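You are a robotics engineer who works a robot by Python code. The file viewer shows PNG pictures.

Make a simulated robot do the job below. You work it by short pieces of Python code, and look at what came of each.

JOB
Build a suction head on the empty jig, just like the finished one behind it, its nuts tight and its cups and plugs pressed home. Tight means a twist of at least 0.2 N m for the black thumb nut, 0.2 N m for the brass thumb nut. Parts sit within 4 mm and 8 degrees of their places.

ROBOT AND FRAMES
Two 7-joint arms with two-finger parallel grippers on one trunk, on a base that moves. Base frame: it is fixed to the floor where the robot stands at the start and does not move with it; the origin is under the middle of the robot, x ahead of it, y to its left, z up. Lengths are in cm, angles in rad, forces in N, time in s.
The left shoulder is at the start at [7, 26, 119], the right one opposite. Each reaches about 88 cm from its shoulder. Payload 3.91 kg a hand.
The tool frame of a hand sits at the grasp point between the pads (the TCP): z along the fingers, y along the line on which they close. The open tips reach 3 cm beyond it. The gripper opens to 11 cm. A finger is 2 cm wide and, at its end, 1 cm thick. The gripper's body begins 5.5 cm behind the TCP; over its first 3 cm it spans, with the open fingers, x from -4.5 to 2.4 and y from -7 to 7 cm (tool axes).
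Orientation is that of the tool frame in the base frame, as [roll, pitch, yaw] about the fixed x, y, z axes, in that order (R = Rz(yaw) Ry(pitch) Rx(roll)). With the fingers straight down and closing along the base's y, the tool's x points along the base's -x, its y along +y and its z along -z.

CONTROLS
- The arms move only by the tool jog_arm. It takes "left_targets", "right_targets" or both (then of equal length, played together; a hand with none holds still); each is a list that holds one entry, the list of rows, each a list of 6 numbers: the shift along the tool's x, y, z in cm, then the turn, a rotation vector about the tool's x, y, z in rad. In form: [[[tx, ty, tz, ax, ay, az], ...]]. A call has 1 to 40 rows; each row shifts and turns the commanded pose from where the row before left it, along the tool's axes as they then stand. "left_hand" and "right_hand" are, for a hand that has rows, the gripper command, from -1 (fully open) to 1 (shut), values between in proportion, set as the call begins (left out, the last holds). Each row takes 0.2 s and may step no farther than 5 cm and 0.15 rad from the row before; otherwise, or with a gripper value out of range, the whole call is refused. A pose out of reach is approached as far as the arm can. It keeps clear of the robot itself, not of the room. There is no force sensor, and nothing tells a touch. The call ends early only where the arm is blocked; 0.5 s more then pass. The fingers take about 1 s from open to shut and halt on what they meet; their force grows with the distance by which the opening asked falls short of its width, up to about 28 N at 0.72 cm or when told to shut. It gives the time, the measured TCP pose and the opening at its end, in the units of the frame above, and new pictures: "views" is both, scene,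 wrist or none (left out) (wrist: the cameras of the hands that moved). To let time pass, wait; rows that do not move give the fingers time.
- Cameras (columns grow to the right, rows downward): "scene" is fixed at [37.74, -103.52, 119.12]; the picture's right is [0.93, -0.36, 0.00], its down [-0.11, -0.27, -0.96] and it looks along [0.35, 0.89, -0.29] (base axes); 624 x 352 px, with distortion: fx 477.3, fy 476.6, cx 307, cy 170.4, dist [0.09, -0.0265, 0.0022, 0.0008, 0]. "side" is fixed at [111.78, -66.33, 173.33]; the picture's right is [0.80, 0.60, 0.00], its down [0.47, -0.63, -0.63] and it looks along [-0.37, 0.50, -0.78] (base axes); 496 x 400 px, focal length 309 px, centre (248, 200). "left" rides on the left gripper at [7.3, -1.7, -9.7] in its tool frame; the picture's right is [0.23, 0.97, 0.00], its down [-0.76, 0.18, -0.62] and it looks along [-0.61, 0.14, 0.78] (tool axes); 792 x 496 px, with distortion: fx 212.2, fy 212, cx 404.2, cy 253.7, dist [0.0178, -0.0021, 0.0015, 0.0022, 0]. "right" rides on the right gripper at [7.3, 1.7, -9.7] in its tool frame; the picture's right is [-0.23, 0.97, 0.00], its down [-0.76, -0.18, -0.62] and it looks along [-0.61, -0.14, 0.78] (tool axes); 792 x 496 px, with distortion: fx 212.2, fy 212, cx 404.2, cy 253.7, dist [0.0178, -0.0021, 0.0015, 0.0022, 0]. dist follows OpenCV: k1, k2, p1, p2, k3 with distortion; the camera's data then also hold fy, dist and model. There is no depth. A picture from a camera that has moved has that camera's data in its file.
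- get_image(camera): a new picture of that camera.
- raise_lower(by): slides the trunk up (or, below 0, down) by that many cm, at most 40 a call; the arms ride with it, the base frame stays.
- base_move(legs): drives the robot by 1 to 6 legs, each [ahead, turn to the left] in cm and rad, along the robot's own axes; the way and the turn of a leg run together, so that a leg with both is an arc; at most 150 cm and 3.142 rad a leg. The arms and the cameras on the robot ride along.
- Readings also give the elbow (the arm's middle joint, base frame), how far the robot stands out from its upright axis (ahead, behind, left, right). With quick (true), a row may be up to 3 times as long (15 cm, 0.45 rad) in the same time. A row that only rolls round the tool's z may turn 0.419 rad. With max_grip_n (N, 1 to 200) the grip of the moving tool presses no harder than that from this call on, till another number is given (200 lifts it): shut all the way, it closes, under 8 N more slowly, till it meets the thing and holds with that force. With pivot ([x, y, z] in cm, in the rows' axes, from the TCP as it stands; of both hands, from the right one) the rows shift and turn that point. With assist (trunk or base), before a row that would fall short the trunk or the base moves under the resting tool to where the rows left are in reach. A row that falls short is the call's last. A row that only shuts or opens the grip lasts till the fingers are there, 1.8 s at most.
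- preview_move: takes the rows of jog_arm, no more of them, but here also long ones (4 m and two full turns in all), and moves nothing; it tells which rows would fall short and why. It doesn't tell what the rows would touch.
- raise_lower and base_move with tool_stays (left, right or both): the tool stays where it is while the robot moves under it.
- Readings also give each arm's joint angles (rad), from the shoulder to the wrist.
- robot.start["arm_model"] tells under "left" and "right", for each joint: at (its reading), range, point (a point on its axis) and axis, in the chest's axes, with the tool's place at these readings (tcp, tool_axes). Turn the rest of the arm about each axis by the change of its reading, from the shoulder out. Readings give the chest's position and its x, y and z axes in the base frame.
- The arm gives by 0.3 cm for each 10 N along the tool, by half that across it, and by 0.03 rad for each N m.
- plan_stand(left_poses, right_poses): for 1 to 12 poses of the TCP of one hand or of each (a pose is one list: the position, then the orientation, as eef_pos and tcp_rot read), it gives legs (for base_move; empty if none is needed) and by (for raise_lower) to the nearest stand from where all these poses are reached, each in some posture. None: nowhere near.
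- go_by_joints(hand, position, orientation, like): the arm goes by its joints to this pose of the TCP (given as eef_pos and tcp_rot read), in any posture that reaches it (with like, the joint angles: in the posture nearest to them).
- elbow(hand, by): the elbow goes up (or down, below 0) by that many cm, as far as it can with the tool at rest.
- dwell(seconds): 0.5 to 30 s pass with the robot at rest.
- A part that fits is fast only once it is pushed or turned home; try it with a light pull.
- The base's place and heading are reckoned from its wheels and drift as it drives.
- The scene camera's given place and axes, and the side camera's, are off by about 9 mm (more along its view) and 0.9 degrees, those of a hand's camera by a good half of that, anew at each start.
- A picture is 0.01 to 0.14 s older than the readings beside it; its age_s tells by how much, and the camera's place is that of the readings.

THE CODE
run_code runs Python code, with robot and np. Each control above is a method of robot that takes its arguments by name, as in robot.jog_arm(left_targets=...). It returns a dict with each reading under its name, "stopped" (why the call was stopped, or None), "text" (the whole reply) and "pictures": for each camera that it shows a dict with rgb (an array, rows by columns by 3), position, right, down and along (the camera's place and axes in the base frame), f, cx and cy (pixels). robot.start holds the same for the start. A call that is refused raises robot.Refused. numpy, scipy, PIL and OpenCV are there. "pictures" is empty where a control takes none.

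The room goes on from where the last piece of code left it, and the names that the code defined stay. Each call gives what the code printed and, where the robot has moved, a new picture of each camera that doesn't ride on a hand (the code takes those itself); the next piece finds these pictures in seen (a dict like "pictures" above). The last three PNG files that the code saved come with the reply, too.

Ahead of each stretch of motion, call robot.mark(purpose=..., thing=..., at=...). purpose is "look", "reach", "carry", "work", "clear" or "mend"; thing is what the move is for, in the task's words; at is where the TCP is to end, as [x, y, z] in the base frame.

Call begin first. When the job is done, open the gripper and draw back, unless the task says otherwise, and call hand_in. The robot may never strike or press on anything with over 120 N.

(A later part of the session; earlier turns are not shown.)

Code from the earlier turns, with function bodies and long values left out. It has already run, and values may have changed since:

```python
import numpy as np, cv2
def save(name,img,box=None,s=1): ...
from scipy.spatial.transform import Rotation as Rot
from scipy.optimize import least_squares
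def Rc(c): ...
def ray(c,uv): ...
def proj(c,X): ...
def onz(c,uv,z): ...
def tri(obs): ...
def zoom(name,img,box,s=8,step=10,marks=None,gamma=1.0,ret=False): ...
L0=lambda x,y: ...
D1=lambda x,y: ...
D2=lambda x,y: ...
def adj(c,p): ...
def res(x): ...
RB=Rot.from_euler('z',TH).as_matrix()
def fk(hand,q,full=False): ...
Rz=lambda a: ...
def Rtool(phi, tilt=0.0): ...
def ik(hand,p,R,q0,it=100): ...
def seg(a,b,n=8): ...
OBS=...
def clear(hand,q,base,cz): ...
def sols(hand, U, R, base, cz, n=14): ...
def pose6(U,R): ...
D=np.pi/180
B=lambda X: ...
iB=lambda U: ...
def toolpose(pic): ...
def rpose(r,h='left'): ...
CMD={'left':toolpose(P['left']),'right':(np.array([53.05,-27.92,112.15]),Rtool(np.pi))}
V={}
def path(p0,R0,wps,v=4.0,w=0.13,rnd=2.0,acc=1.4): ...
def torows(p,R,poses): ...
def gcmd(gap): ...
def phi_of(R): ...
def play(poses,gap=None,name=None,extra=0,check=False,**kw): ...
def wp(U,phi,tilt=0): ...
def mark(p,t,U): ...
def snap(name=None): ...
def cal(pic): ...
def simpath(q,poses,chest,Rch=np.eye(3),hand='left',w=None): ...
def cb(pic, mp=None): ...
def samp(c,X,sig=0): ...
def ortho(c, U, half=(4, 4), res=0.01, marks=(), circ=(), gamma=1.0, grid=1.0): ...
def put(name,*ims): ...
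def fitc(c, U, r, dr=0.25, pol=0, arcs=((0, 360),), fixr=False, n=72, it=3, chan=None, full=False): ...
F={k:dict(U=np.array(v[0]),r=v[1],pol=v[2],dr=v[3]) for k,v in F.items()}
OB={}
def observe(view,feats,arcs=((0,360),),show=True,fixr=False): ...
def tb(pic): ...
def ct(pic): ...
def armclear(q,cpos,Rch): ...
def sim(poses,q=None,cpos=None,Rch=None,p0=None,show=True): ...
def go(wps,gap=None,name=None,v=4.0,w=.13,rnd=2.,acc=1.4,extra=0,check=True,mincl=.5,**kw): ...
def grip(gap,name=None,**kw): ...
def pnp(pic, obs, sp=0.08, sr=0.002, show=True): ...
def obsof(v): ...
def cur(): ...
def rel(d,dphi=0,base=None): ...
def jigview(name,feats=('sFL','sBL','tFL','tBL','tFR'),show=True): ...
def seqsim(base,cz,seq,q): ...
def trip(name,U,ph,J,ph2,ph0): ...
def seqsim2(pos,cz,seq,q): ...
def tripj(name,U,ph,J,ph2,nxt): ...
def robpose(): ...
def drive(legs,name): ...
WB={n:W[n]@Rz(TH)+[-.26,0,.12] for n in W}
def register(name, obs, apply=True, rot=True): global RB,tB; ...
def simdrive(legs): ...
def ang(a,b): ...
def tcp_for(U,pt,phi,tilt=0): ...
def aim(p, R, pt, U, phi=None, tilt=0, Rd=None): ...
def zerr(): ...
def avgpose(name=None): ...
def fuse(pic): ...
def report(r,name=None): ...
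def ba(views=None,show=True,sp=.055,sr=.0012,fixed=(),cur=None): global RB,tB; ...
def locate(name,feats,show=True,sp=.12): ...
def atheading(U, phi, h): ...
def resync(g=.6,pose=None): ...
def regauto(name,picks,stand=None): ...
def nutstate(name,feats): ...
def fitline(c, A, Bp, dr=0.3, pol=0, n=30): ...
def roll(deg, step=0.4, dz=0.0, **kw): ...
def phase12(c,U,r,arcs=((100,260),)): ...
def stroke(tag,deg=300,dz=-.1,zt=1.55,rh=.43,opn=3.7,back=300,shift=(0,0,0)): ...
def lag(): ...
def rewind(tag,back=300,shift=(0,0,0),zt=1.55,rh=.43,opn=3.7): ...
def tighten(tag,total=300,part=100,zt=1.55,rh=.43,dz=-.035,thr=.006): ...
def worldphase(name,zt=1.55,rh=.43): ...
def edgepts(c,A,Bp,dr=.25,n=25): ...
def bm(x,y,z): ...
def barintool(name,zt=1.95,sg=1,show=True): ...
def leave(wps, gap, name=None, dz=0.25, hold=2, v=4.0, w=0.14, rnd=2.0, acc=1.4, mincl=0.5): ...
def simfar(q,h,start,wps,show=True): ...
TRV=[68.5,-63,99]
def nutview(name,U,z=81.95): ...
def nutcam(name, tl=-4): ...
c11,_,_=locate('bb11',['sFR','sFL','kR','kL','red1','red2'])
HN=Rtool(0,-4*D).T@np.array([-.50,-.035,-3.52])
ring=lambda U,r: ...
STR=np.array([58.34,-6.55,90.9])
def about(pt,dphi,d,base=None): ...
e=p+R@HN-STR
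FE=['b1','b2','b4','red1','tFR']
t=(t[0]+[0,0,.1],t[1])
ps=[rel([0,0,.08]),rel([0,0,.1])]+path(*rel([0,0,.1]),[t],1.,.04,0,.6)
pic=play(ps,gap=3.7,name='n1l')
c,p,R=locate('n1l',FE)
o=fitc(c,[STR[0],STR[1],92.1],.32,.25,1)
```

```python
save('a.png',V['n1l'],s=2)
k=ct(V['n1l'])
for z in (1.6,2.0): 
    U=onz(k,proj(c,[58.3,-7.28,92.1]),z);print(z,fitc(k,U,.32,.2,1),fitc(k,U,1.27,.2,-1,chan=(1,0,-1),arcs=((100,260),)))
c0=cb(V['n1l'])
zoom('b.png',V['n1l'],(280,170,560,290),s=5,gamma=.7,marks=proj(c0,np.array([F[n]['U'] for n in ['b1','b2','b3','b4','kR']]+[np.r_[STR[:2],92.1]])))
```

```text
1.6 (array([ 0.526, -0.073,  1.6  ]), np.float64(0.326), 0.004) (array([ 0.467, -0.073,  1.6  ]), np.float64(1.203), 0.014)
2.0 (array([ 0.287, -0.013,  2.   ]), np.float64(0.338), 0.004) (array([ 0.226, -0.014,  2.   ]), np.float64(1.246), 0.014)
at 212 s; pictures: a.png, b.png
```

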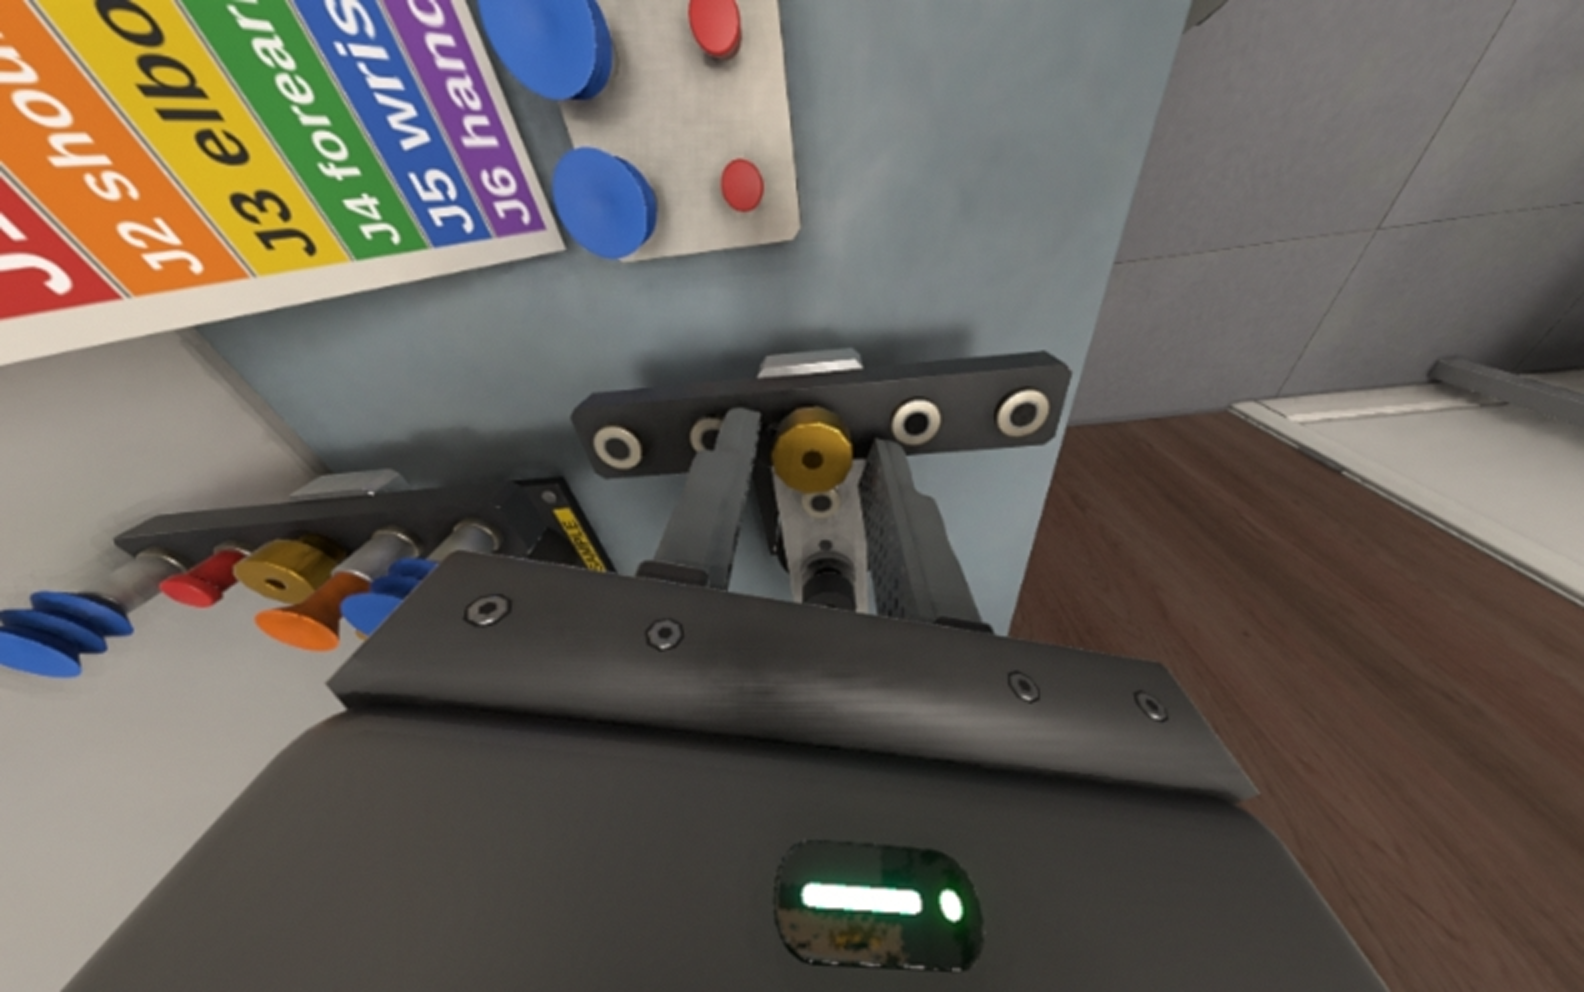

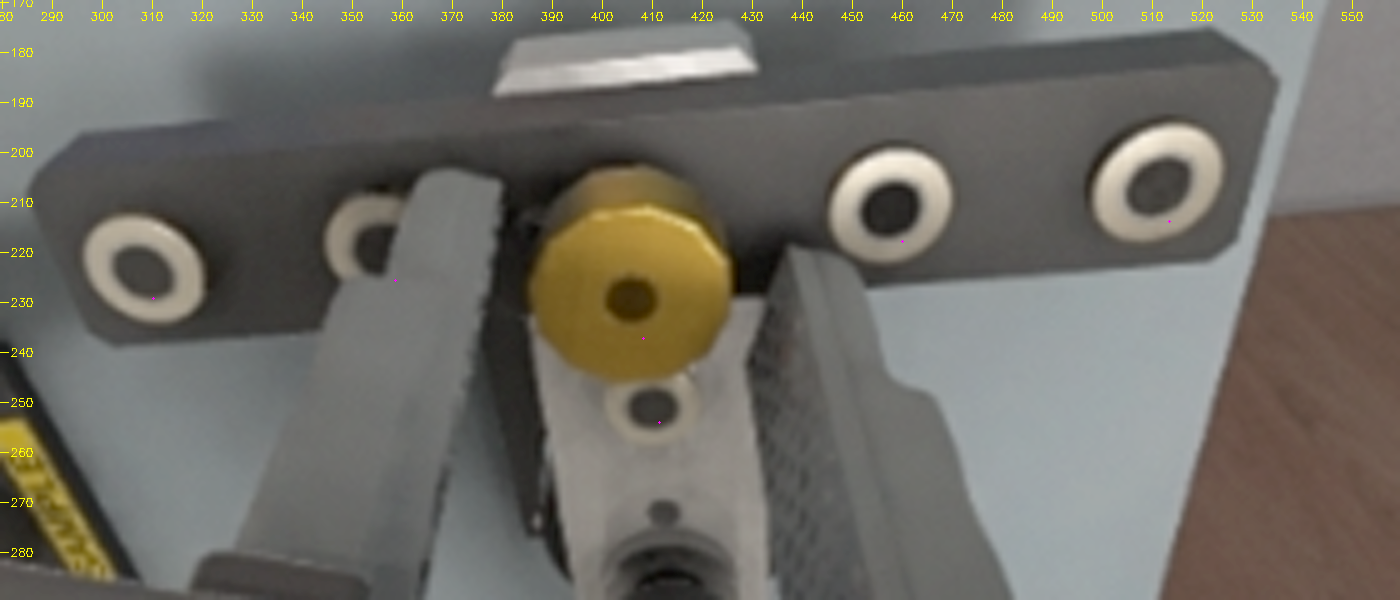

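```python
ch,_,_=locate('n1h',['b3','b4','kL','sBL','red1','red2','tFL'],show=False)
cg=cb(V['n1g'])
for n,U0,r in [('bl1',[64.95,-13.85,85.6],1.5),('bl2',[64.95,-18.05,85.6],1.5)]:
    ob=[]
    for cc in (ch,c11,cg):
        o=fitc(cc,U0,r,.25,-1,chan=(0,.3,1));print(n,o);ob.append((cc,proj(cc,o[0])))
    print(tri(ob))
def headfit(name,static,head):
    for k_ in [k_ for k_ in OB if k_[0]==name]: OB.pop(k_)
    c,p,R=locate(name,static)
    for n in head:
        d=F[n];U=d['U'].copy() if hasattr(d['U'],'copy') else np.array(d['U'])
        best=min([fitc(c,np.array(U)+[du,dv,0],d['r'],.2,1) for du in (-.2,0,.2) for dv in (-.4,-.2,0,.2)],key=lambda o:o[2]+abs(o[1]-d['r'])*.3)
        print('  ',n,(best[0]-U)[:2].round(2),best[1:])
    return c,p,R
for nm in ['n1k','n1l']: c,p,R=headfit(nm,['red1','red2','tFR'],['b1','b2','b4','kR'])
put('a.png',zoom('',V['n1k'],(260,0,420,140),s=5,ret=True,marks=proj(cb(V['n1k']),np.array([F['red1']['U'],F['red2']['U']]))),zoom('',V['n1l'],(260,0,420,140),s=5,ret=True,marks=proj(cb(V['n1l']),np.array([F['red1']['U'],F['red2']['U']]))))
zoom('b.png',seen['scene'],(150,110,250,190),s=10)
```

```text
bl1 (array([ 64.85 , -13.855,  85.6  ]), np.float64(1.58), 0.013)
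bl1 (array([ 64.841, -13.838,  85.6  ]), np.float64(1.542), 0.021)
bl1 (array([ 64.961, -14.006,  85.6  ]), np.float64(1.441), 0.013)
(array([ 64.9  , -13.897,  85.437]), [array([-0. , -1.2]), array([-0.1, -0.4]), array([-0.2,  0.4])])
bl2 (array([ 64.849, -18.018,  85.6  ]), np.float64(1.564), 0.01)
bl2 (array([ 64.833, -17.997,  85.6  ]), np.float64(1.549), 0.014)
bl2 (array([ 64.984, -18.153,  85.6  ]), np.float64(1.443), 0.014)
(array([ 64.908, -18.088,  85.428]), [array([ 0. , -1.6]), array([-0.1, -0.3]), array([-0. ,  0.5])])
pnp [ 0.044  0.042  0.159 -0.001  0.    -0.001] res [[1.0, -0.5], [-0.2, 0.1], [-0.0, 0.1]] tool [58.216 -7.074 93.566] phi -109.84 z axis [ 0.028  0.067 -0.997]
   b1 [ 0.11 -0.11] (np.float64(0.421), 0.004)
   b2 [ 0.08 -0.09] (np.float64(0.442), 0.005)
   b4 [ 0.01 -0.01] (np.float64(0.445), 0.005)
   kR [-0.21 -0.2 ] (np.float64(0.415), 0.019)
pnp [ 0.114  0.029  0.14  -0.002 -0.002  0.001] res [[-0.1, -1.3], [0.1, 0.1], [-0.1, 0.1]] tool [58.452 -6.461 93.639] phi -110.03 z axis [ 0.002 -0.001 -1.   ]
   b1 [ 0.2  -0.42] (np.float64(0.428), 0.007)
   b2 [ 0.12 -0.41] (np.float64(0.425), 0.008)
   b4 [-0.15 -0.32] (np.float64(0.439), 0.007)
   kR [ 0.02 -0.17] (np.float64(0.422), 0.008)
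at 212 s; pictures: a.png, b.png
```

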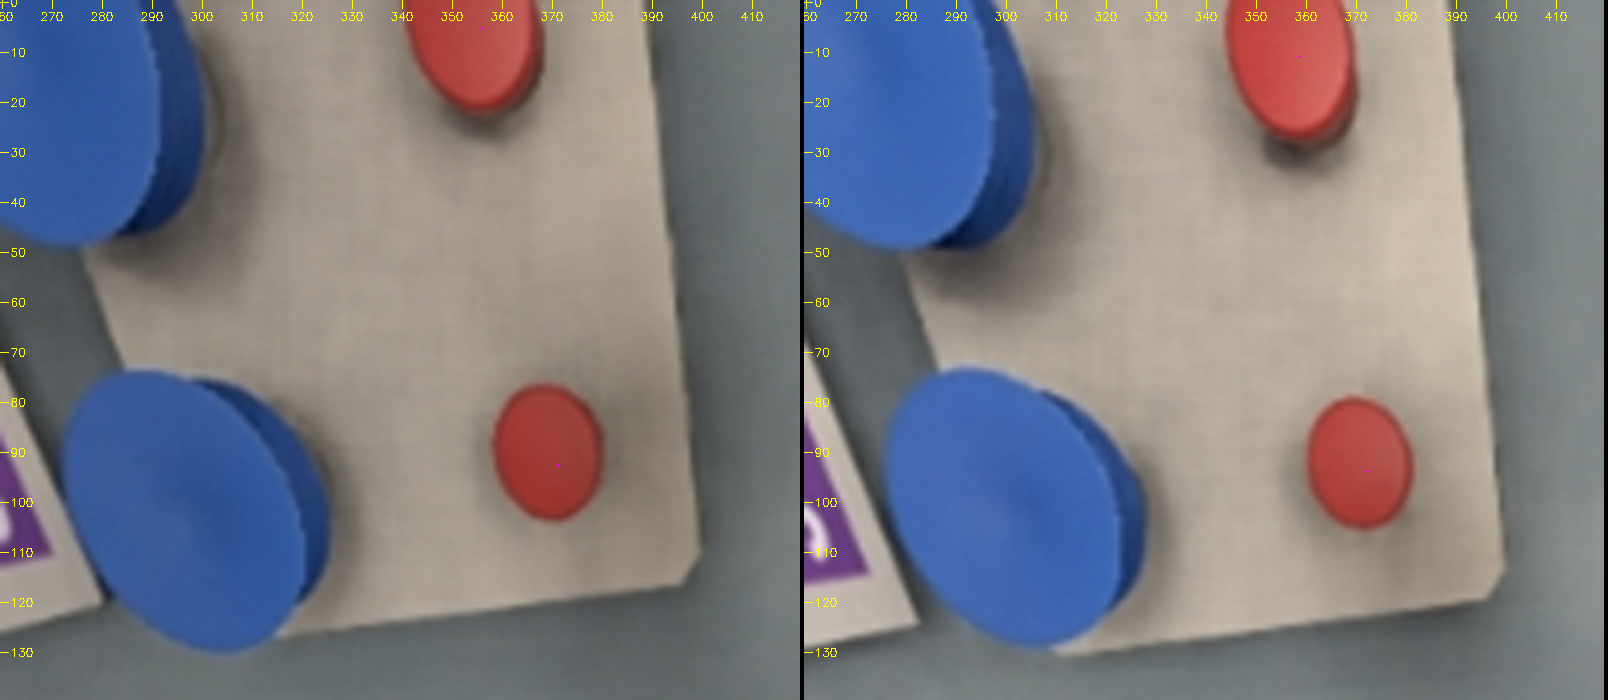

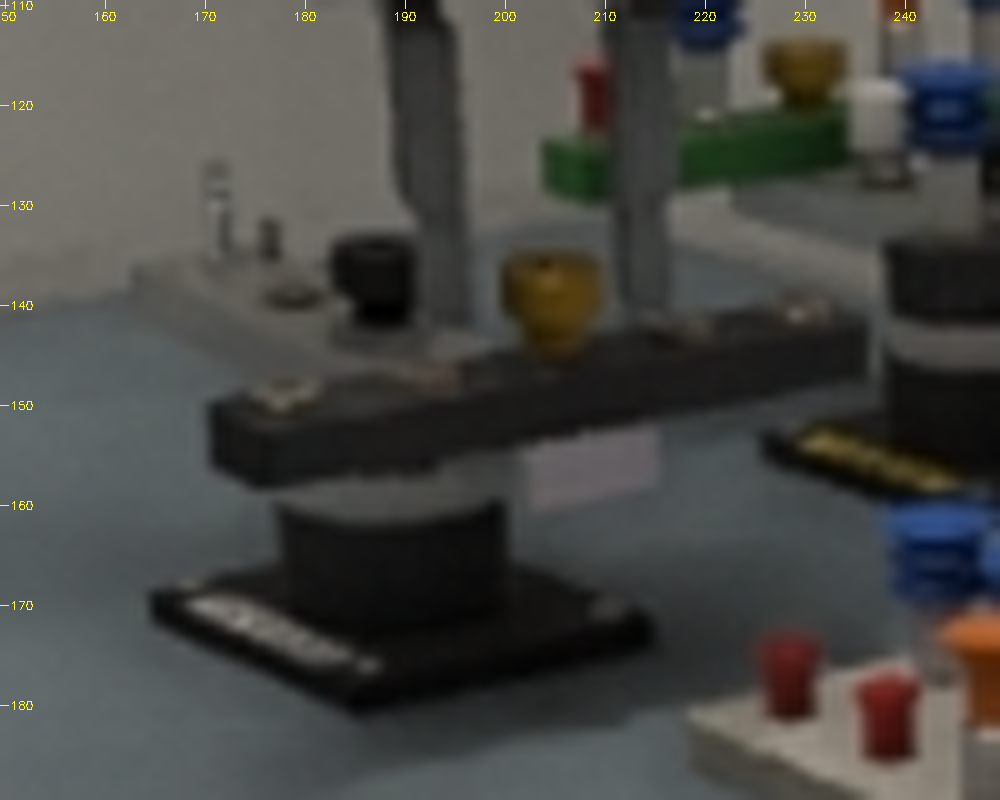

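```python
for n,U,r in [('bl1',[64.9,-13.897,85.44],1.5),('bl2',[64.908,-18.088,85.43],1.5)]: F[n]=dict(U=np.array(U),r=r,pol=0,dr=.2)
HC=np.array([58.6,2.23,83.9])
def headT(x):
    # x: tilt vector (2), yaw, shift (3); a tilt lifts the centre, as the flange rocks on its rim
    R=Rot.from_rotvec([x[0],x[1],0]).as_matrix()@Rz(x[2]);t=np.array(x[3:6])+[0,0,2.75*np.hypot(x[0],x[1]+1e-9)]
    return R,t
def headpt(x,U): R,t=headT(x);return HC+t+(np.array(U,float)-HC)@R.T
def fithead(name,static,head,x0=None,show=True,extra=()):
    pic=V[name];c=cb(pic);x0=np.zeros(6) if x0 is None else np.array(x0,float)
    Us=np.array([F[n]['U'] for n in static],float);Uh=np.array([F[n]['U'] for n in head],float)
    y=np.r_[np.zeros(6),x0]
    for it in range(3):
        cc=adj(c,y[:6])
        uv=lambda n,U:proj(cc,fitc(cc,U,F[n]['r'],F[n]['dr'] if it<2 else .12,F[n]['pol'])[0])
        os_=np.array([uv(n,U) for n,U in zip(static,Us)]);oh=np.array([uv(n,U) for n,U in zip(head,headpt(y[6:],Uh))])
        def f(y):
            cc=adj(c,y[:6]);return np.r_[((proj(cc,Us)-os_)/.25).ravel(),((proj(cc,headpt(y[6:],Uh))-oh)/.15).ravel(),y[:3]/.12,y[3:6]/.0015,y[6:8]/.05,y[8]/.03,y[9:11]/.04,y[11]/.03]
        so=least_squares(f,y+1e-4,loss='soft_l1');y=so.x
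    cc=adj(c,y[:6]);k=ct(pic);R=Rc(cc)@Rc(k).T;p=cc['position']-R@k['position']
    if show:
        print(name,'cam',y[:6].round(3),'head tilt',y[6:8].round(3),'yaw',round(y[8]/D,2),'shift',y[9:].round(2),'tool',p.round(2),'z',R[:,2].round(3))
        print('   res',dict(zip(list(static)+list(head),np.r_[proj(cc,Us)-os_,proj(cc,headpt(y[6:],Uh))-oh].round(1).tolist())))
    return cc,p,R,y[6:]
c,p,R,hx=fithead('n1l',['red1','bl1','tFR'],['b1','b2','b4','kR'],[.04,0,0,0,0,0])
ax=headT(hx)[0][:,2];print('axis',ax)
for z in (91.9,92.0,92.1,92.2): print(z,headpt(hx,[STR[0],STR[1],z]).round(2),proj(c,headpt(hx,[STR[0],STR[1],z])).round(1))
k=ct(V['n1l']);print(proj(k,[.526,-.073,1.6]))
_=fithead('n1k',['red1','bl1','tFR'],['b1','b2','b4'],[.01,0,0,0,0,0])
_=fithead('bb10',['red1','red2','bl1','sFL'],['kR','kL'],[.03,0,0,0,0,0])
```

```text
n1l cam [ 0.108 -0.002  0.057 -0.001 -0.001  0.   ] head tilt [0.049 0.   ] yaw 0.44 shift [-0.04  0.01  0.01] tool [58.44 -6.54 93.68] z [ 0.001 -0.002 -1.   ]
   res {'red1': [0.0, 0.2], 'bl1': [0.1, -0.5], 'tFR': [-0.0, 0.5], 'b1': [-0.0, -0.0], 'b2': [0.1, 0.1], 'b4': [-0.0, -0.0], 'kR': [-0.1, -0.1]}
axis [ 0.    -0.049  0.999]
91.9 [58.37 -6.92 91.6 ] [405.5 227.7]
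92.0 [58.37 -6.92 91.7 ] [405.5 228.4]
92.1 [58.37 -6.93 91.8 ] [405.5 229.2]
92.2 [58.37 -6.93 91.9 ] [405.4 230. ]
[405.847 229.607]
n1k cam [ 0.123  0.046  0.076 -0.001 -0.     0.   ] head tilt [ 0.005 -0.003] yaw 0.17 shift [-0.02 -0.01  0.  ] tool [58.14 -7.11 93.63] z [ 0.028  0.067 -0.997]
   res {'red1': [0.0, 0.3], 'bl1': [0.0, -0.7], 'tFR': [0.0, 0.2], 'b1': [-0.1, -0.0], 'b2': [0.1, 0.1], 'b4': [-0.0, -0.0]}
bb10 cam [-0.059 -0.108 -0.007  0.     0.    -0.   ] head tilt [ 0.022 -0.01 ] yaw 0.12 shift [0.   0.01 0.01] tool [58.32 -6.66 91.27] z [-0.001  0.003 -1.   ]
   res {'red1': [-0.1, 0.0], 'red2': [0.0, 0.2], 'bl1': [-0.0, -0.2], 'sFL': [0.1, -0.0], 'kR': [-0.0, -0.0], 'kL': [-0.0, -0.0]}
at 212 s; pictures: none, as the robot has not moved
```

```python
print([(np.round(p,1).tolist(),r) for p,r in OBS][::2])
GB=np.array([77.25,-76.5,83.25])
for h in (-45,-52,-58):
  for ph in (98.5,-81.5):
    t=atheading(TRV,ph if ph<0 else 98.5,h)
    U0=cur()[0];a0=-110;a1=ph+(5-h)
    wps=[rel([0,0,5]),wp((U0+[0,0,5]+B(t[0]))/2,(a0+a1)/2),t]
    ps=path(*CMD['left'],wps,4.,.14,2.,1.4);print('h',h,'phi',ph,len(ps),B(t[0]).round(1))
    ok,mn,q=sim(ps)
    simfar(q,h,wp(TRV,ph),[wp([76,-66,98],ph),wp(GB+[0,1,11],ph),wp(GB+[0,0,3],ph),wp(GB,ph)])
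```

```text
[([63.8, -78.2, 90.0], 4.8), ([63.8, -78.2, 94.4], 4.8), ([63.8, -78.2, 98.8], 4.8), ([63.8, -78.2, 103.1], 4.8), ([63.8, -78.2, 107.5], 4.8), ([63.8, -78.2, 109.7], 4.0), ([63.8, -82.9, 109.7], 4.0), ([63.8, -87.6, 109.7], 4.0), ([63.8, -92.3, 109.7], 4.0), ([63.8, -97.0, 109.7], 4.0), ([63.8, -101.7, 109.7], 4.0)]
h -45 phi 98.5 36 [ 62.4 -19.6  99. ]
sim ok clear toy,card,back,side [47.4 13.1 21.6 29.4] q [ 1.6   0.63 -1.83  2.03 -1.34 -0.08  2.32] elbow [ 54.   2. 131.] limit margin [1.21 1.03 0.45 0.43 0.12 1.87 0.45] dq 0.06
sim ok clear toy,card,back,side [ 2.8  8.   5.8 73.9] q [ 1.33  0.21 -1.99  0.9  -1.06  0.09  1.7 ] elbow [ 72. -56. 121.] limit margin [1.37 0.61 0.57 0.52 0.13 1.91 0.72] dq 0.18
h -45 phi -81.5 14 [ 62.4 -19.6  99. ]
sim ok clear toy,card,back,side [47.3 11.  19.1 29.4] q [ 1.68  0.61 -1.95  2.04 -1.24 -0.06 -0.81] elbow [ 55.   1. 133.] limit margin [1.21 1.01 0.45 0.43 0.22 1.87 0.45] dq 0.05
sim ok clear toy,card,back,side [ 2.6  8.1  6.  73.9] q [ 1.37  0.2  -2.1   0.94 -0.99  0.15 -1.37] elbow [ 72. -57. 122.] limit margin [1.29 0.6  0.47 0.51 0.23 1.85 1.63] dq 0.17
h -52 phi 98.5 37 [ 58.6 -14.6  99. ]
sim ok clear toy,card,back,side [52.5 14.4 22.9 29.3] q [ 1.64  0.79 -1.9   2.16 -1.31 -0.11  2.4 ] elbow [ 50.   6. 132.] limit margin [1.21 1.19 0.45 0.35 0.16 1.87 0.45] dq 0.06
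sim ok clear toy,card,back,side [ 2.8  8.   3.9 76.8] q [ 1.35  0.43 -2.    1.14 -1.02  0.02  1.82] elbow [ 76. -56. 122.] limit margin [1.33 0.83 0.57 0.39 0.16 1.9  0.64] dq 0.16
h -52 phi -81.5 15 [ 58.6 -14.6  99. ]
sim ok clear toy,card,back,side [52.4 14.2 22.8 29.4] q [ 1.7   0.77 -2.    2.16 -1.24 -0.11 -0.73] elbow [ 50.   6. 134.] limit margin [1.21 1.17 0.45 0.35 0.23 1.87 0.45] dq 0.05
sim ok clear toy,card,back,side [ 2.8  8.1  4.1 76.8] q [ 1.38  0.41 -2.08  1.16 -0.97  0.06 -1.27] elbow [ 76. -57. 123.] limit margin [1.27 0.81 0.48 0.39 0.23 1.91 1.73] dq 0.15
h -58 phi 98.5 38 [ 54.9 -10.7  99. ]
sim ok clear toy,card,back,side [56.7 14.9 24.  29.2] q [ 1.68  0.93 -1.97  2.26 -1.29 -0.15  2.45] elbow [ 46.  10. 133.] limit margin [1.21 1.33 0.45 0.25 0.18 1.86 0.45] dq 0.06
sim ok clear toy,card,back,side [ 2.8  8.   2.7 79.5] q [ 1.36  0.59 -2.02  1.3  -0.98 -0.02  1.9 ] elbow [ 78. -57. 123.] limit margin [1.29 0.99 0.54 0.29 0.18 1.87 0.59] dq 0.14
h -58 phi -81.5 16 [ 54.9 -10.7  99. ]
sim ok clear toy,card,back,side [56.2 14.8 26.  29.3] q [ 1.73  0.92 -2.04  2.26 -1.24 -0.14 -0.69] elbow [ 46.   9. 134.] limit margin [1.21 1.32 0.45 0.25 0.23 1.86 0.45] dq 0.05
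sim ok clear toy,card,back,side [ 2.8  8.1  2.8 79.5] q [ 1.39  0.58 -2.09  1.31 -0.94  0.   -1.21] elbow [ 78. -58. 124.] limit margin [1.24 0.98 0.48 0.29 0.23 1.87 1.79] dq 0.14
at 212 s; pictures: none, as the robot has not moved
```

```python
mark('reach','green bar',GB)
t=atheading(TRV,-81.5,-45)
pic=go([rel([0,0,4.5]),t],gap=4.6,w=.14,name='g1')
try: _=fithead('g1',['red1','red2','bl1','tFR'],['b3','b4','kR'],[.049,0,0,0,0,0])
except Exception as ex: print(ex)
zoom('b.png',robot.get_image(camera='scene')['pictures']['scene'],(150,110,250,190),s=10)
pic=drive([[0,float(-45*D-robpose()[2])]],'g2')
save('a.png',pic,s=2)
c=cb(pic);WB['bn2']=np.array([83.99,-71.1,81.9]);WB['tb4']=np.array([70.4,-71.25,80.9])
for k in ['bn2','gb1','gb2','tb1','tb4']: print(k,(proj(c,WB[k])*2+.5).round(0))
```

```text
sim ok clear toy,card,back,side [47.3 11.  19.1 29.5] q [ 1.68  0.61 -1.95  2.04 -1.24 -0.06 -0.81] elbow [ 55.   1. 133.] limit margin [1.22 1.01 0.45 0.44 0.22 1.87 0.45] dq 0.05
[g1] t=215.2 stop=None tcp=[ 62.31 -19.68  99.17] phi=-31.3 err=[-0.05 -0.05  0.17] rerr=[ 0.002  0.002 -0.005] read-err=[-0.09 -0.13  0.04] gap=4.66 q=[ 1.7   0.61 -1.96  2.05 -1.25 -0.05 -0.8 ] elbow=[ 55.   1. 133.] cz=130.71
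g1 cam [-0.086  0.118  0.049  0.    -0.001 -0.001] head tilt [0.04  0.006] yaw 0.2 shift [-0.02  0.02  0.04] tool [ 62.18 -19.62  99.22] z [-0.001  0.003 -1.   ]
   res {'red1': [0.1, 0.2], 'red2': [-0.4, 0.2], 'bl1': [0.6, -0.2], 'tFR': [-0.4, 0.1], 'b3': [-0.2, 0.0], 'b4': [0.1, 0.0], 'kR': [0.1, -0.4]}
end 19.4 -47.7 -45.0 left clear [ 3.3  5.6  6.2 39.5] right clear [ 5.4 28.4 22.5]
[g2] t=218.3 stop=None tcp=[ 68.26 -63.47  99.03] phi=-82.2 err=[-0.03  0.06  0.03] rerr=[ 0.003 -0.002 -0.004] read-err=[-0.01 -0.06 -0.04] gap=4.66 q=[ 1.69  0.61 -1.96  2.05 -1.24 -0.05 -0.8 ] elbow=[ 79. -44. 134.] cz=130.58
[35.97, -37.8, -0.395] [ 19.392 -47.861  -0.793]
bn2 [525.   2.]
gb1 [703. 150.]
gb2 [710.  39.]
tb1 [1044.  268.]
tb4 [830. 158.]
at 218 s; pictures: scene, side, b.png, a.png
```

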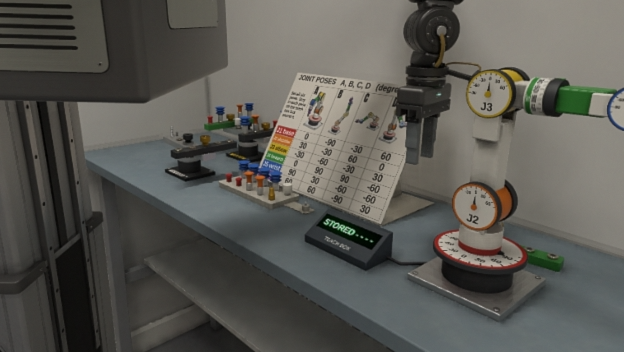

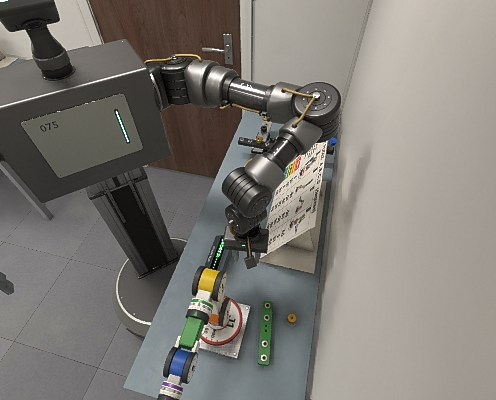

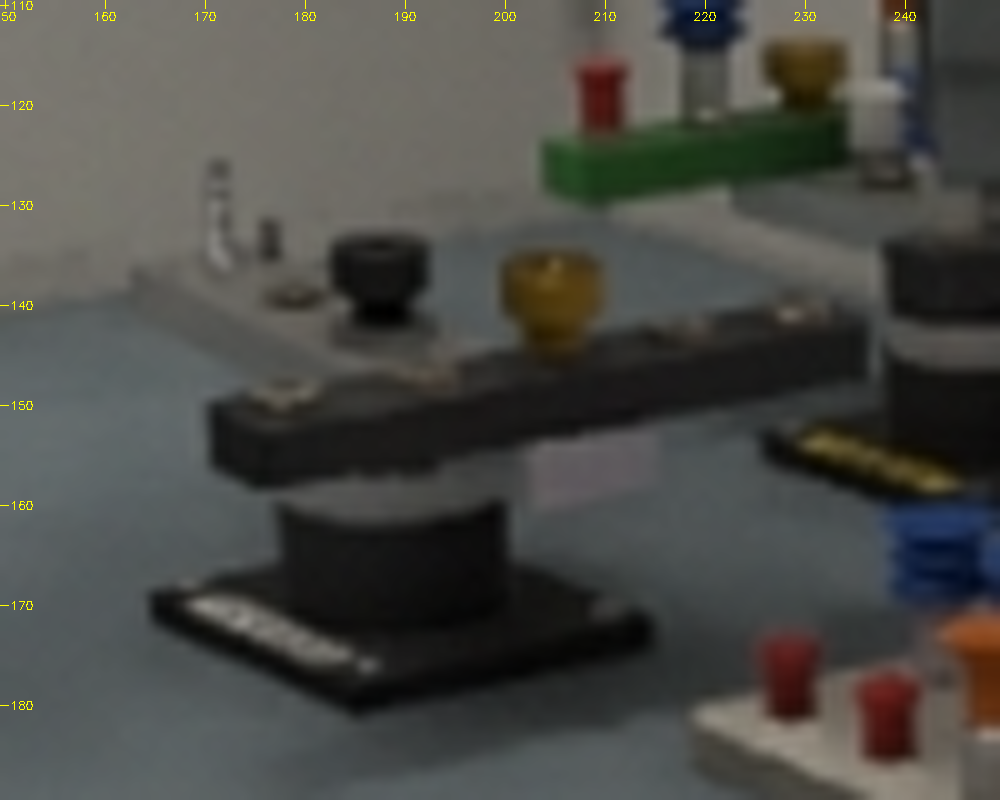

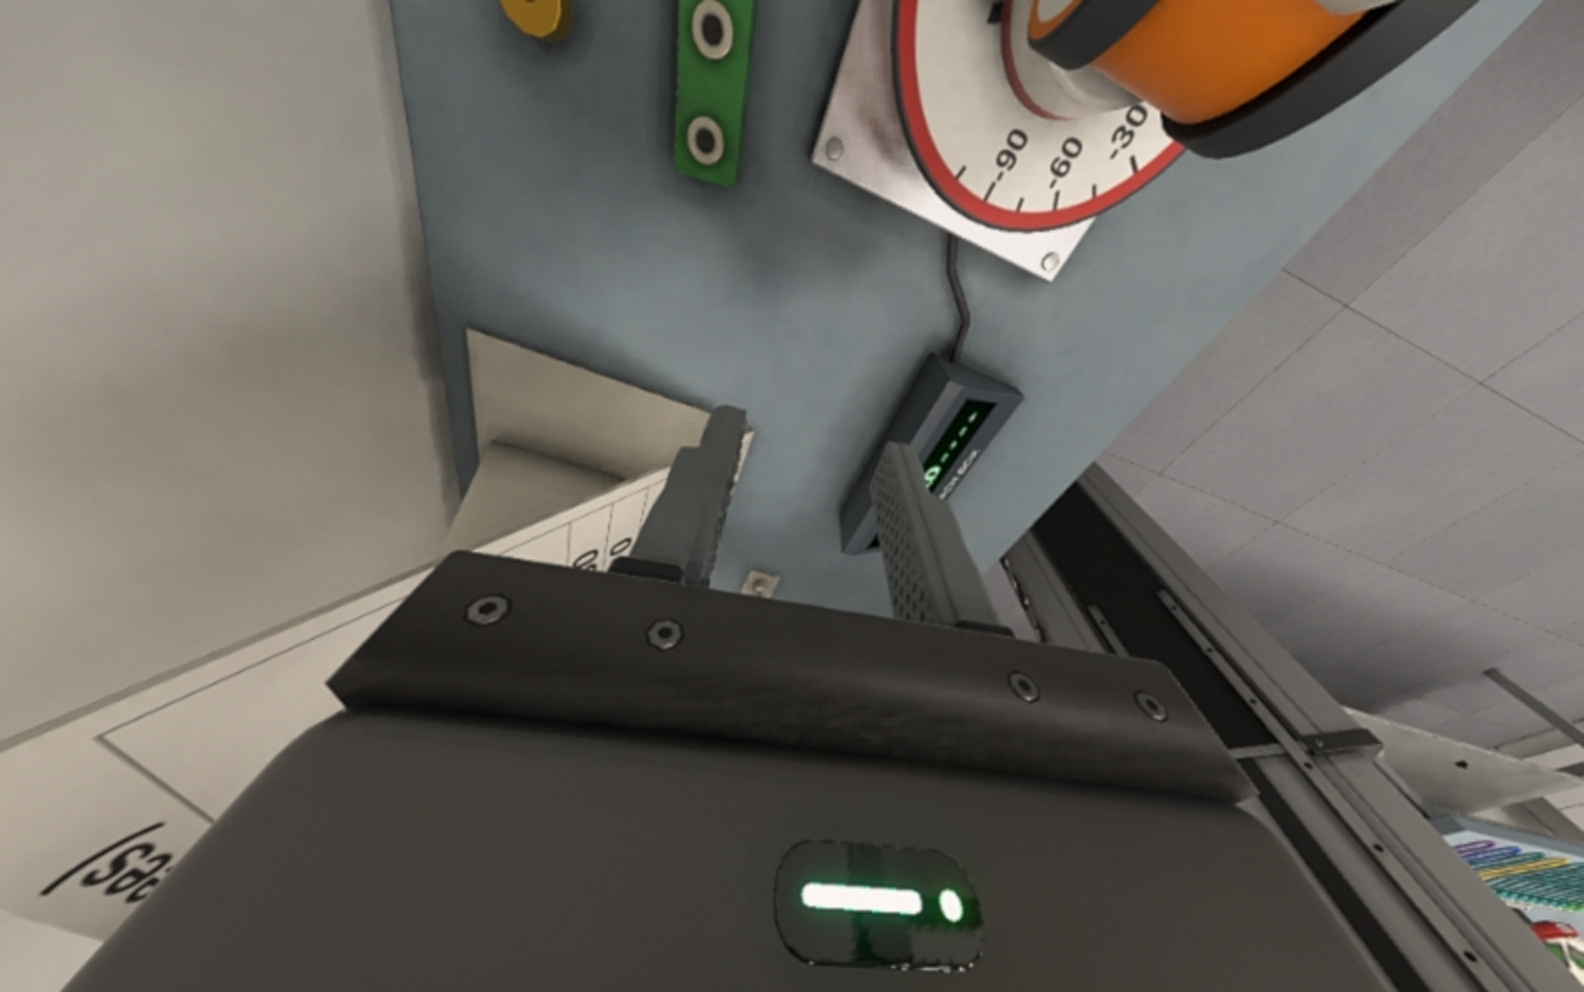

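```python
register('g2',[(WB['gb1'],L0(706,141)),(WB['gb2'],L0(712,28)),(WB['tb1'],L0(1050,262)),(WB['tb4'],L0(835,148))])
resync(.5)
pic=go([wp([76.2,-66,98],-81.5),wp(GB+[0,.6,10],-81.5)],name='g3',rnd=3.)
save('a.png',pic,s=2)
c=cb(pic);d=np.array([np.cos(98.2*D),np.sin(98.2*D),0]);C0=np.array([77.25,-76.5,82.0])
GS=[]
for x in (-7.16,-3.58,3.58,7.16):
    o=fitc(c,C0+x*d,.44,.3,1);print(x,o);GS.append(o[0])
for x,r in ((0,.33),(1.4,.27),(-1.4,.27)): print(x,fitc(c,C0+x*d-[0,0,.42],r,.25,1))
```

```text
register [-0.076 -0.364 -0.     0.    -0.034  0.049 -0.    -0.    -0.   ] res [[-0.0, -0.0], [0.8, -0.1], [-0.1, -0.3], [-0.4, 0.7]]
sim ok clear toy,card,back,side [ 2.8  8.1  6.  73.7] q [ 1.57  0.31 -2.03  1.22 -1.14  0.15 -1.26] elbow [ 75. -54. 129.] limit margin [1.28 0.71 0.54 0.5  0.23 1.86 1.75] dq 0.15
[g3] t=220.3 stop=None tcp=[ 77.38 -75.81  93.26] phi=-81.7 err=[0.13 0.09 0.01] rerr=[ 0.004  0.001 -0.004] read-err=[-0.16  0.01  0.03] gap=4.66 q=[ 1.56  0.32 -2.    1.22 -1.16  0.14 -1.27] elbow=[ 75. -54. 129.] cz=130.58
-7.16 (array([ 78.37 , -83.478,  82.   ]), np.float64(0.428), 0.005)
-3.58 (array([ 77.856, -79.916,  82.   ]), np.float64(0.436), 0.005)
3.58 (array([ 76.858, -72.841,  82.   ]), np.float64(0.452), 0.004)
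7.16 (array([ 76.341, -69.307,  82.   ]), np.float64(0.441), 0.003)
0 (array([ 77.356, -76.395,  81.58 ]), np.float64(0.332), 0.003)
1.4 (array([ 77.157, -75.015,  81.58 ]), np.float64(0.277), 0.006)
-1.4 (array([ 77.606, -77.93 ,  81.58 ]), np.float64(0.288), 0.004)
at 220 s; pictures: scene, side, a.png
```

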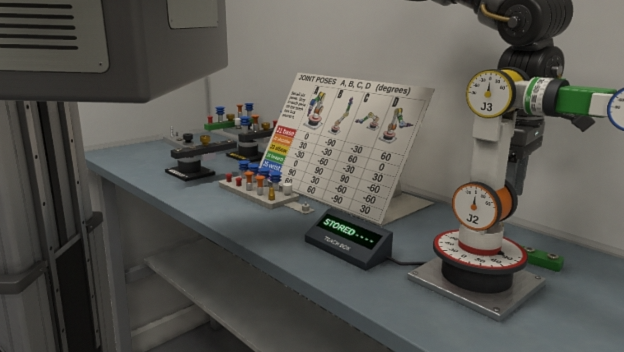

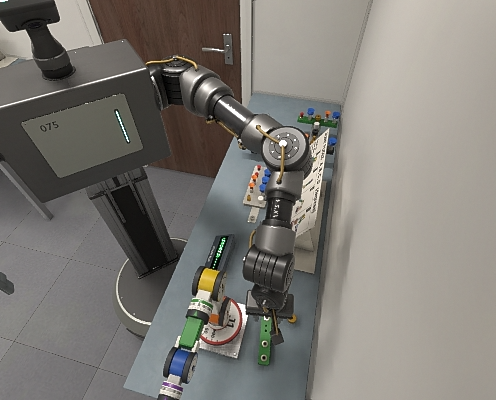

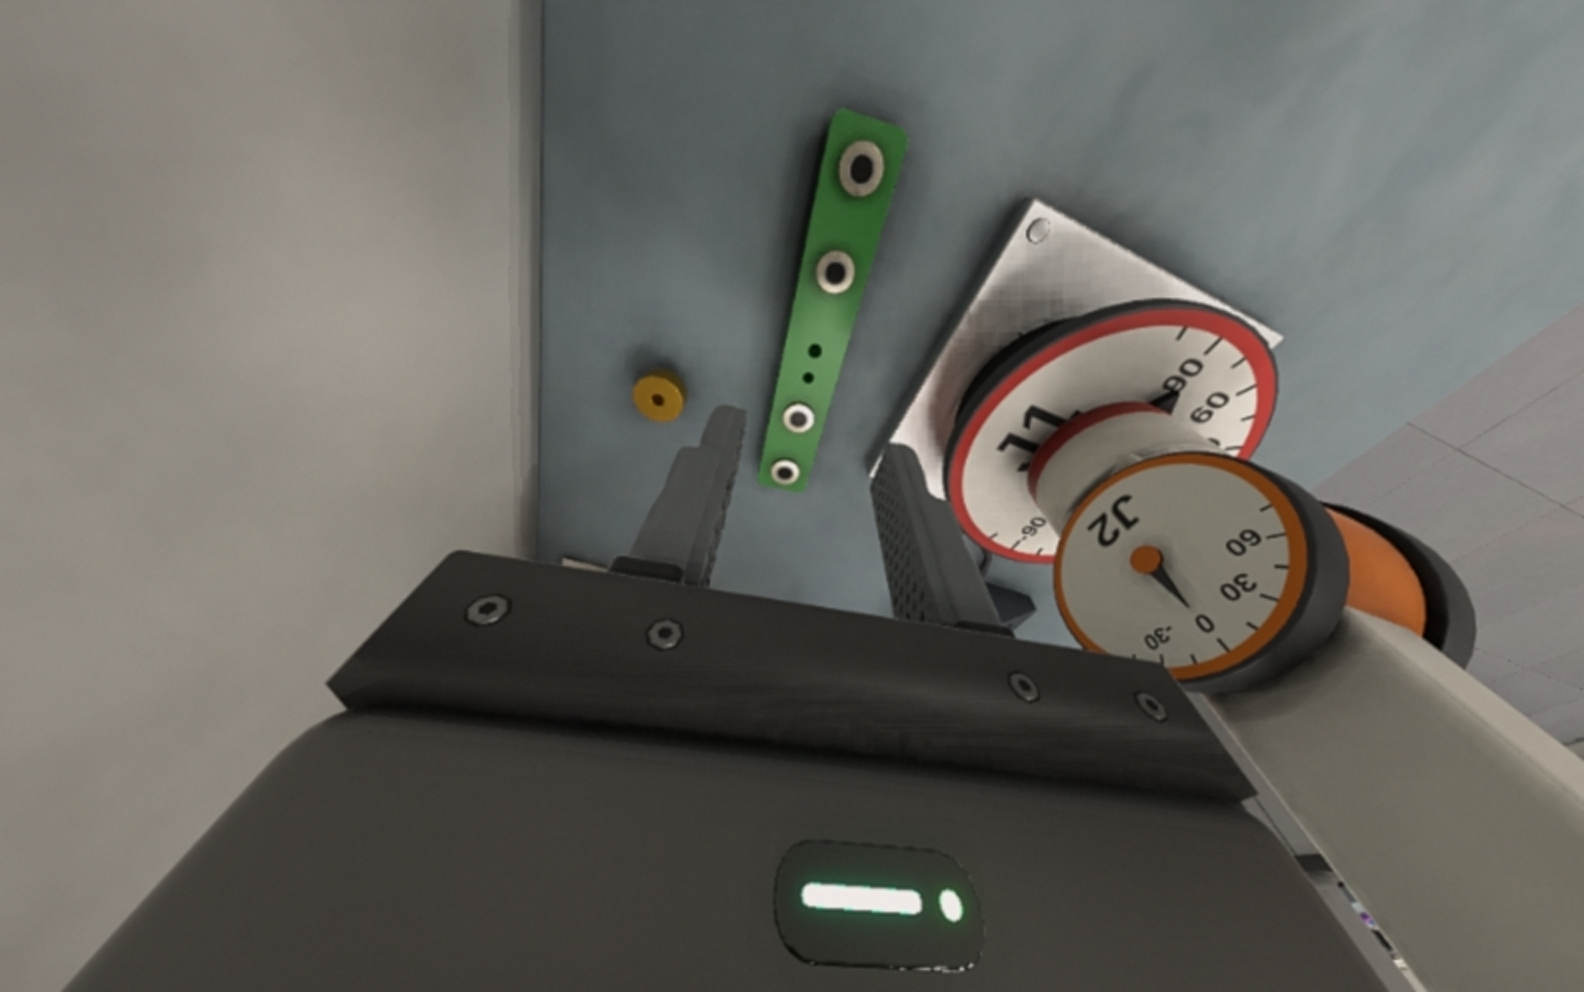

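```python
c=cb(V['g3'])
rim=np.array([L0(*p) for p in [(1054,570),(1080,500),(1130,462),(1190,452),(1250,466),(1295,510),(1307,560),(1288,620),(1240,662),(1190,679),(1075,635)]])
rs=ray(c,rim)
for u in (67,68,68.5,69,70):
    X=c['position']+rs*((u-c['position'][0])/rs[:,0])[:,None]
    so=least_squares(lambda x:np.hypot(X[:,1]-x[0],X[:,2]-x[1])-x[2],[-78,92,3.5]);print(u,so.x.round(2),np.abs(so.fun).mean().round(3))
# the gripper body's own corner, from the two hand pictures' geometry
k=ct(V['g3'])
for px in [(456,551),(1162,662),(329,684),(1257,795)]:
    r_=ray(k,L0(*px));print(px,(k['position']+r_*(2.4-k['position'][0])/r_[0]).round(2))
```

```text
67 [-77.89  93.42   3.47] 0.04
68 [-78.26  94.14   3.2 ] 0.037
68.5 [-78.44  94.5    3.07] 0.035
69 [-78.63  94.86   2.94] 0.034
70 [-79.    95.58   2.67] 0.031
(456, 551) [ 2.4  -5.31 -5.62]
(1162, 662) [ 2.4   5.36 -5.57]
(329, 684) [ 2.4  -5.31 -7.44]
(1257, 795) [ 2.4   5.32 -7.45]
at 220 s; pictures: none, as the robot has not moved
```

```python
GS=np.array(GS);dd=GS[-1]-GS[0];phg=np.degrees(np.arctan2(dd[1],dd[0]))-180;Cg=GS.mean(0);print(phg,Cg)
Ug=tcp_for([Cg[0]-.06,Cg[1],83.25],[0,.04,0],phg)
pic=go([wp(Ug,phg)],name='g4',v=3.5)
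o=barintool('g4',zt=1.7)
assert abs(o['c'][1])<.3 and abs(o['c'][0])<.4
pic=grip(0,'g5');o=barintool('g5',zt=1.7)
save('a.png',pic,s=2)
```

```text
-81.84885251831277 [ 77.356 -76.385  82.   ]
sim ok clear toy,card,back,side [ 2.7 13.1  7.7 73.7] q [ 1.37  0.21 -2.08  0.95 -1.01  0.15 -1.38] elbow [ 72. -56. 122.] limit margin [1.43 0.61 0.48 0.91 0.33 1.86 1.62] dq 0.09
[g4] t=222.0 stop=None tcp=[ 77.39 -76.24  83.21] phi=-81.7 err=[ 0.06  0.14 -0.04] rerr=[0.003 0.    0.003] read-err=[0.02 0.01 0.06] gap=4.66 q=[ 1.37  0.22 -2.07  0.95 -1.01  0.14 -1.38] elbow=[ 72. -56. 122.] cz=130.58
s+2 [7.234 0.089 1.27 ] 0.441 0.004
s+1 [3.659 0.068 1.27 ] 0.431 0.005
c [0.097 0.057 1.7  ] 0.331 0.004
p [-1.287  0.059  1.7  ] 0.273 0.004
s-1 [-3.462  0.047  1.27 ] 0.437 0.006
s-2 [-7.31   0.089  1.27 ] 0.478 0.028
[g5] t=222.9 stop=None tcp=[ 77.48 -76.41  83.17] phi=-82.1 err=[ 0.15 -0.03 -0.08] rerr=[ 0.003 -0.    -0.004] read-err=[-0.04  0.15  0.09] gap=2.97 q=[ 1.37  0.21 -2.08  0.95 -1.01  0.14 -1.39] elbow=[ 73. -57. 122.] cz=130.58
s+2 [7.217 0.021 1.27 ] 0.442 0.004
s+1 [3.637 0.017 1.27 ] 0.432 0.006
c [0.071 0.021 1.7  ] 0.332 0.004
p [-1.308  0.022  1.7  ] 0.275 0.003
s-1 [-3.489  0.02   1.27 ] 0.44 0.005
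s-2 [-7.179 -0.16   1.27 ] 0.441 0.029
at 223 s; pictures: scene, side, a.png
```

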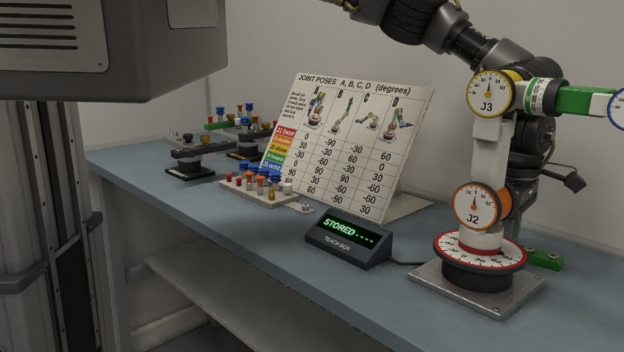

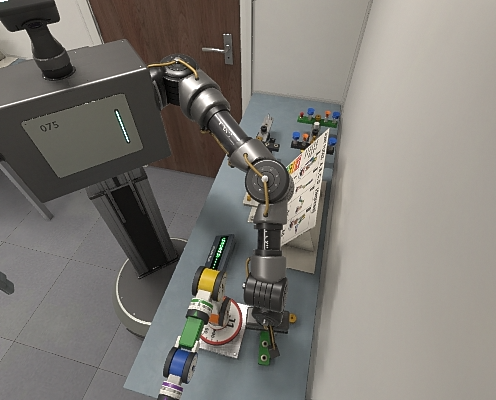

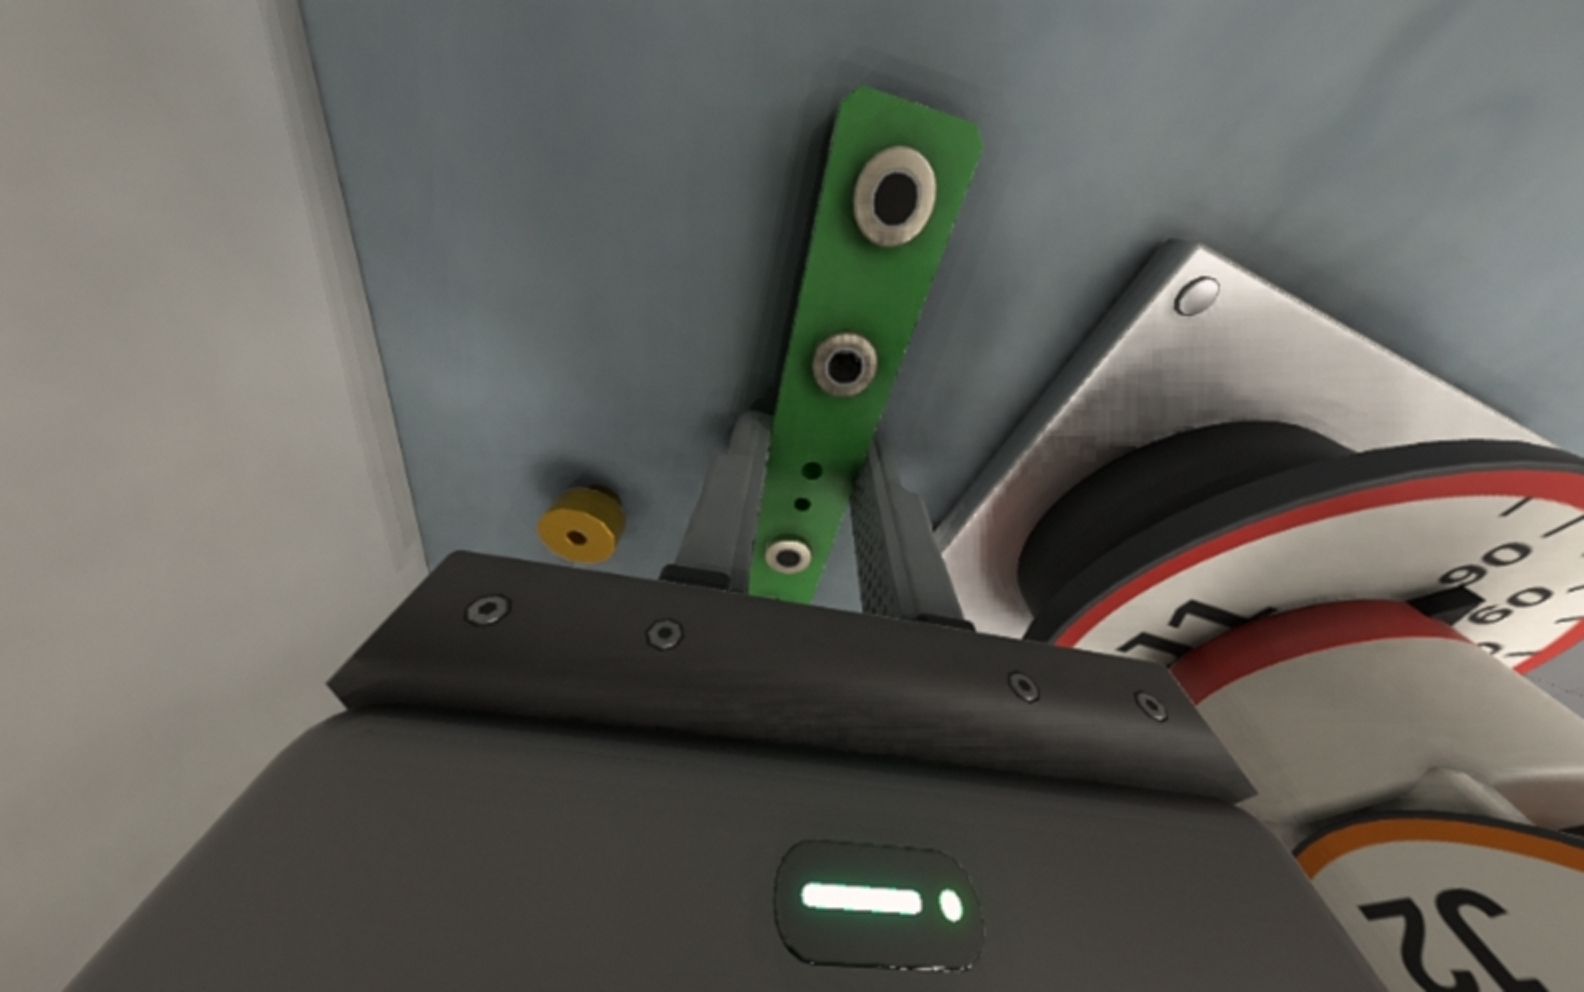

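```python
mark('carry','green bar',bm(0,8.78,91.4))
pic=go([rel([0,0,4]),wp([77,-74.5,94],-81.8),wp([75.3,-67.3,98.6],-81.5),wp(TRV,-81.5)],name='g6',rnd=3.)
o=barintool('g6',zt=1.7)
pic=drive([[0,float(5*D-robpose()[2])]],'g7')
c=cb(pic)
for n in ['sBL','red1','red2','bl1','bl2','tFR']: print(n,(proj(c,F[n]['U'])*2+.5).round(1))
save('a.png',pic,s=2)
```

```text
sim ok clear toy,card,back,side [ 2.6  9.   5.9 73.7] q [ 1.66  0.62 -1.91  2.04 -1.28 -0.06 -0.8 ] elbow [ 80. -44. 133.] limit margin [1.3  0.62 0.5  0.47 0.19 1.87 1.63] dq 0.16
[g6] t=225.4 stop=None tcp=[ 68.51 -62.87  99.05] phi=-81.6 err=[0.01 0.13 0.05] rerr=[-0.002 -0.005 -0.003] read-err=[-0.05  0.02  0.11] gap=2.97 q=[ 1.69  0.61 -1.96  2.05 -1.25 -0.06 -0.79] elbow=[ 80. -44. 134.] cz=130.68
s+2 [7.189 0.047 1.27 ] 0.465 0.01
s+1 [3.636 0.021 1.27 ] 0.436 0.005
c [0.07 0.02 1.7 ] 0.329 0.004
p [-1.304  0.023  1.7  ] 0.273 0.003
s-1 [-3.489  0.02   1.27 ] 0.431 0.005
s-2 [-7.095 -0.155  1.27 ] 0.423 0.011
end 19.6 -47.5 5.0 left clear [ 5.   5.5  6.  38.4] right clear [ 5.3 27.3 21.8]
[g7] t=228.5 stop=None tcp=[ 62.52 -19.14  99.15] phi=-30.9 err=[-0.01  0.18  0.15] rerr=[ 0.003 -0.003 -0.002] read-err=[-0.1  -0.08 -0.01] gap=2.97 q=[ 1.69  0.61 -1.96  2.05 -1.25 -0.06 -0.79] elbow=[ 54.   2. 133.] cz=130.65
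[35.58, -37.84, 0.484] [ 19.542 -47.371   0.093]
sBL [476.  439.9]
red1 [742.1 397.6]
red2 [804.4 378.4]
bl1 [703.1 335.7]
bl2 [777.5 310.4]
tFR [359.  170.1]
at 229 s; pictures: scene, side, a.png
```

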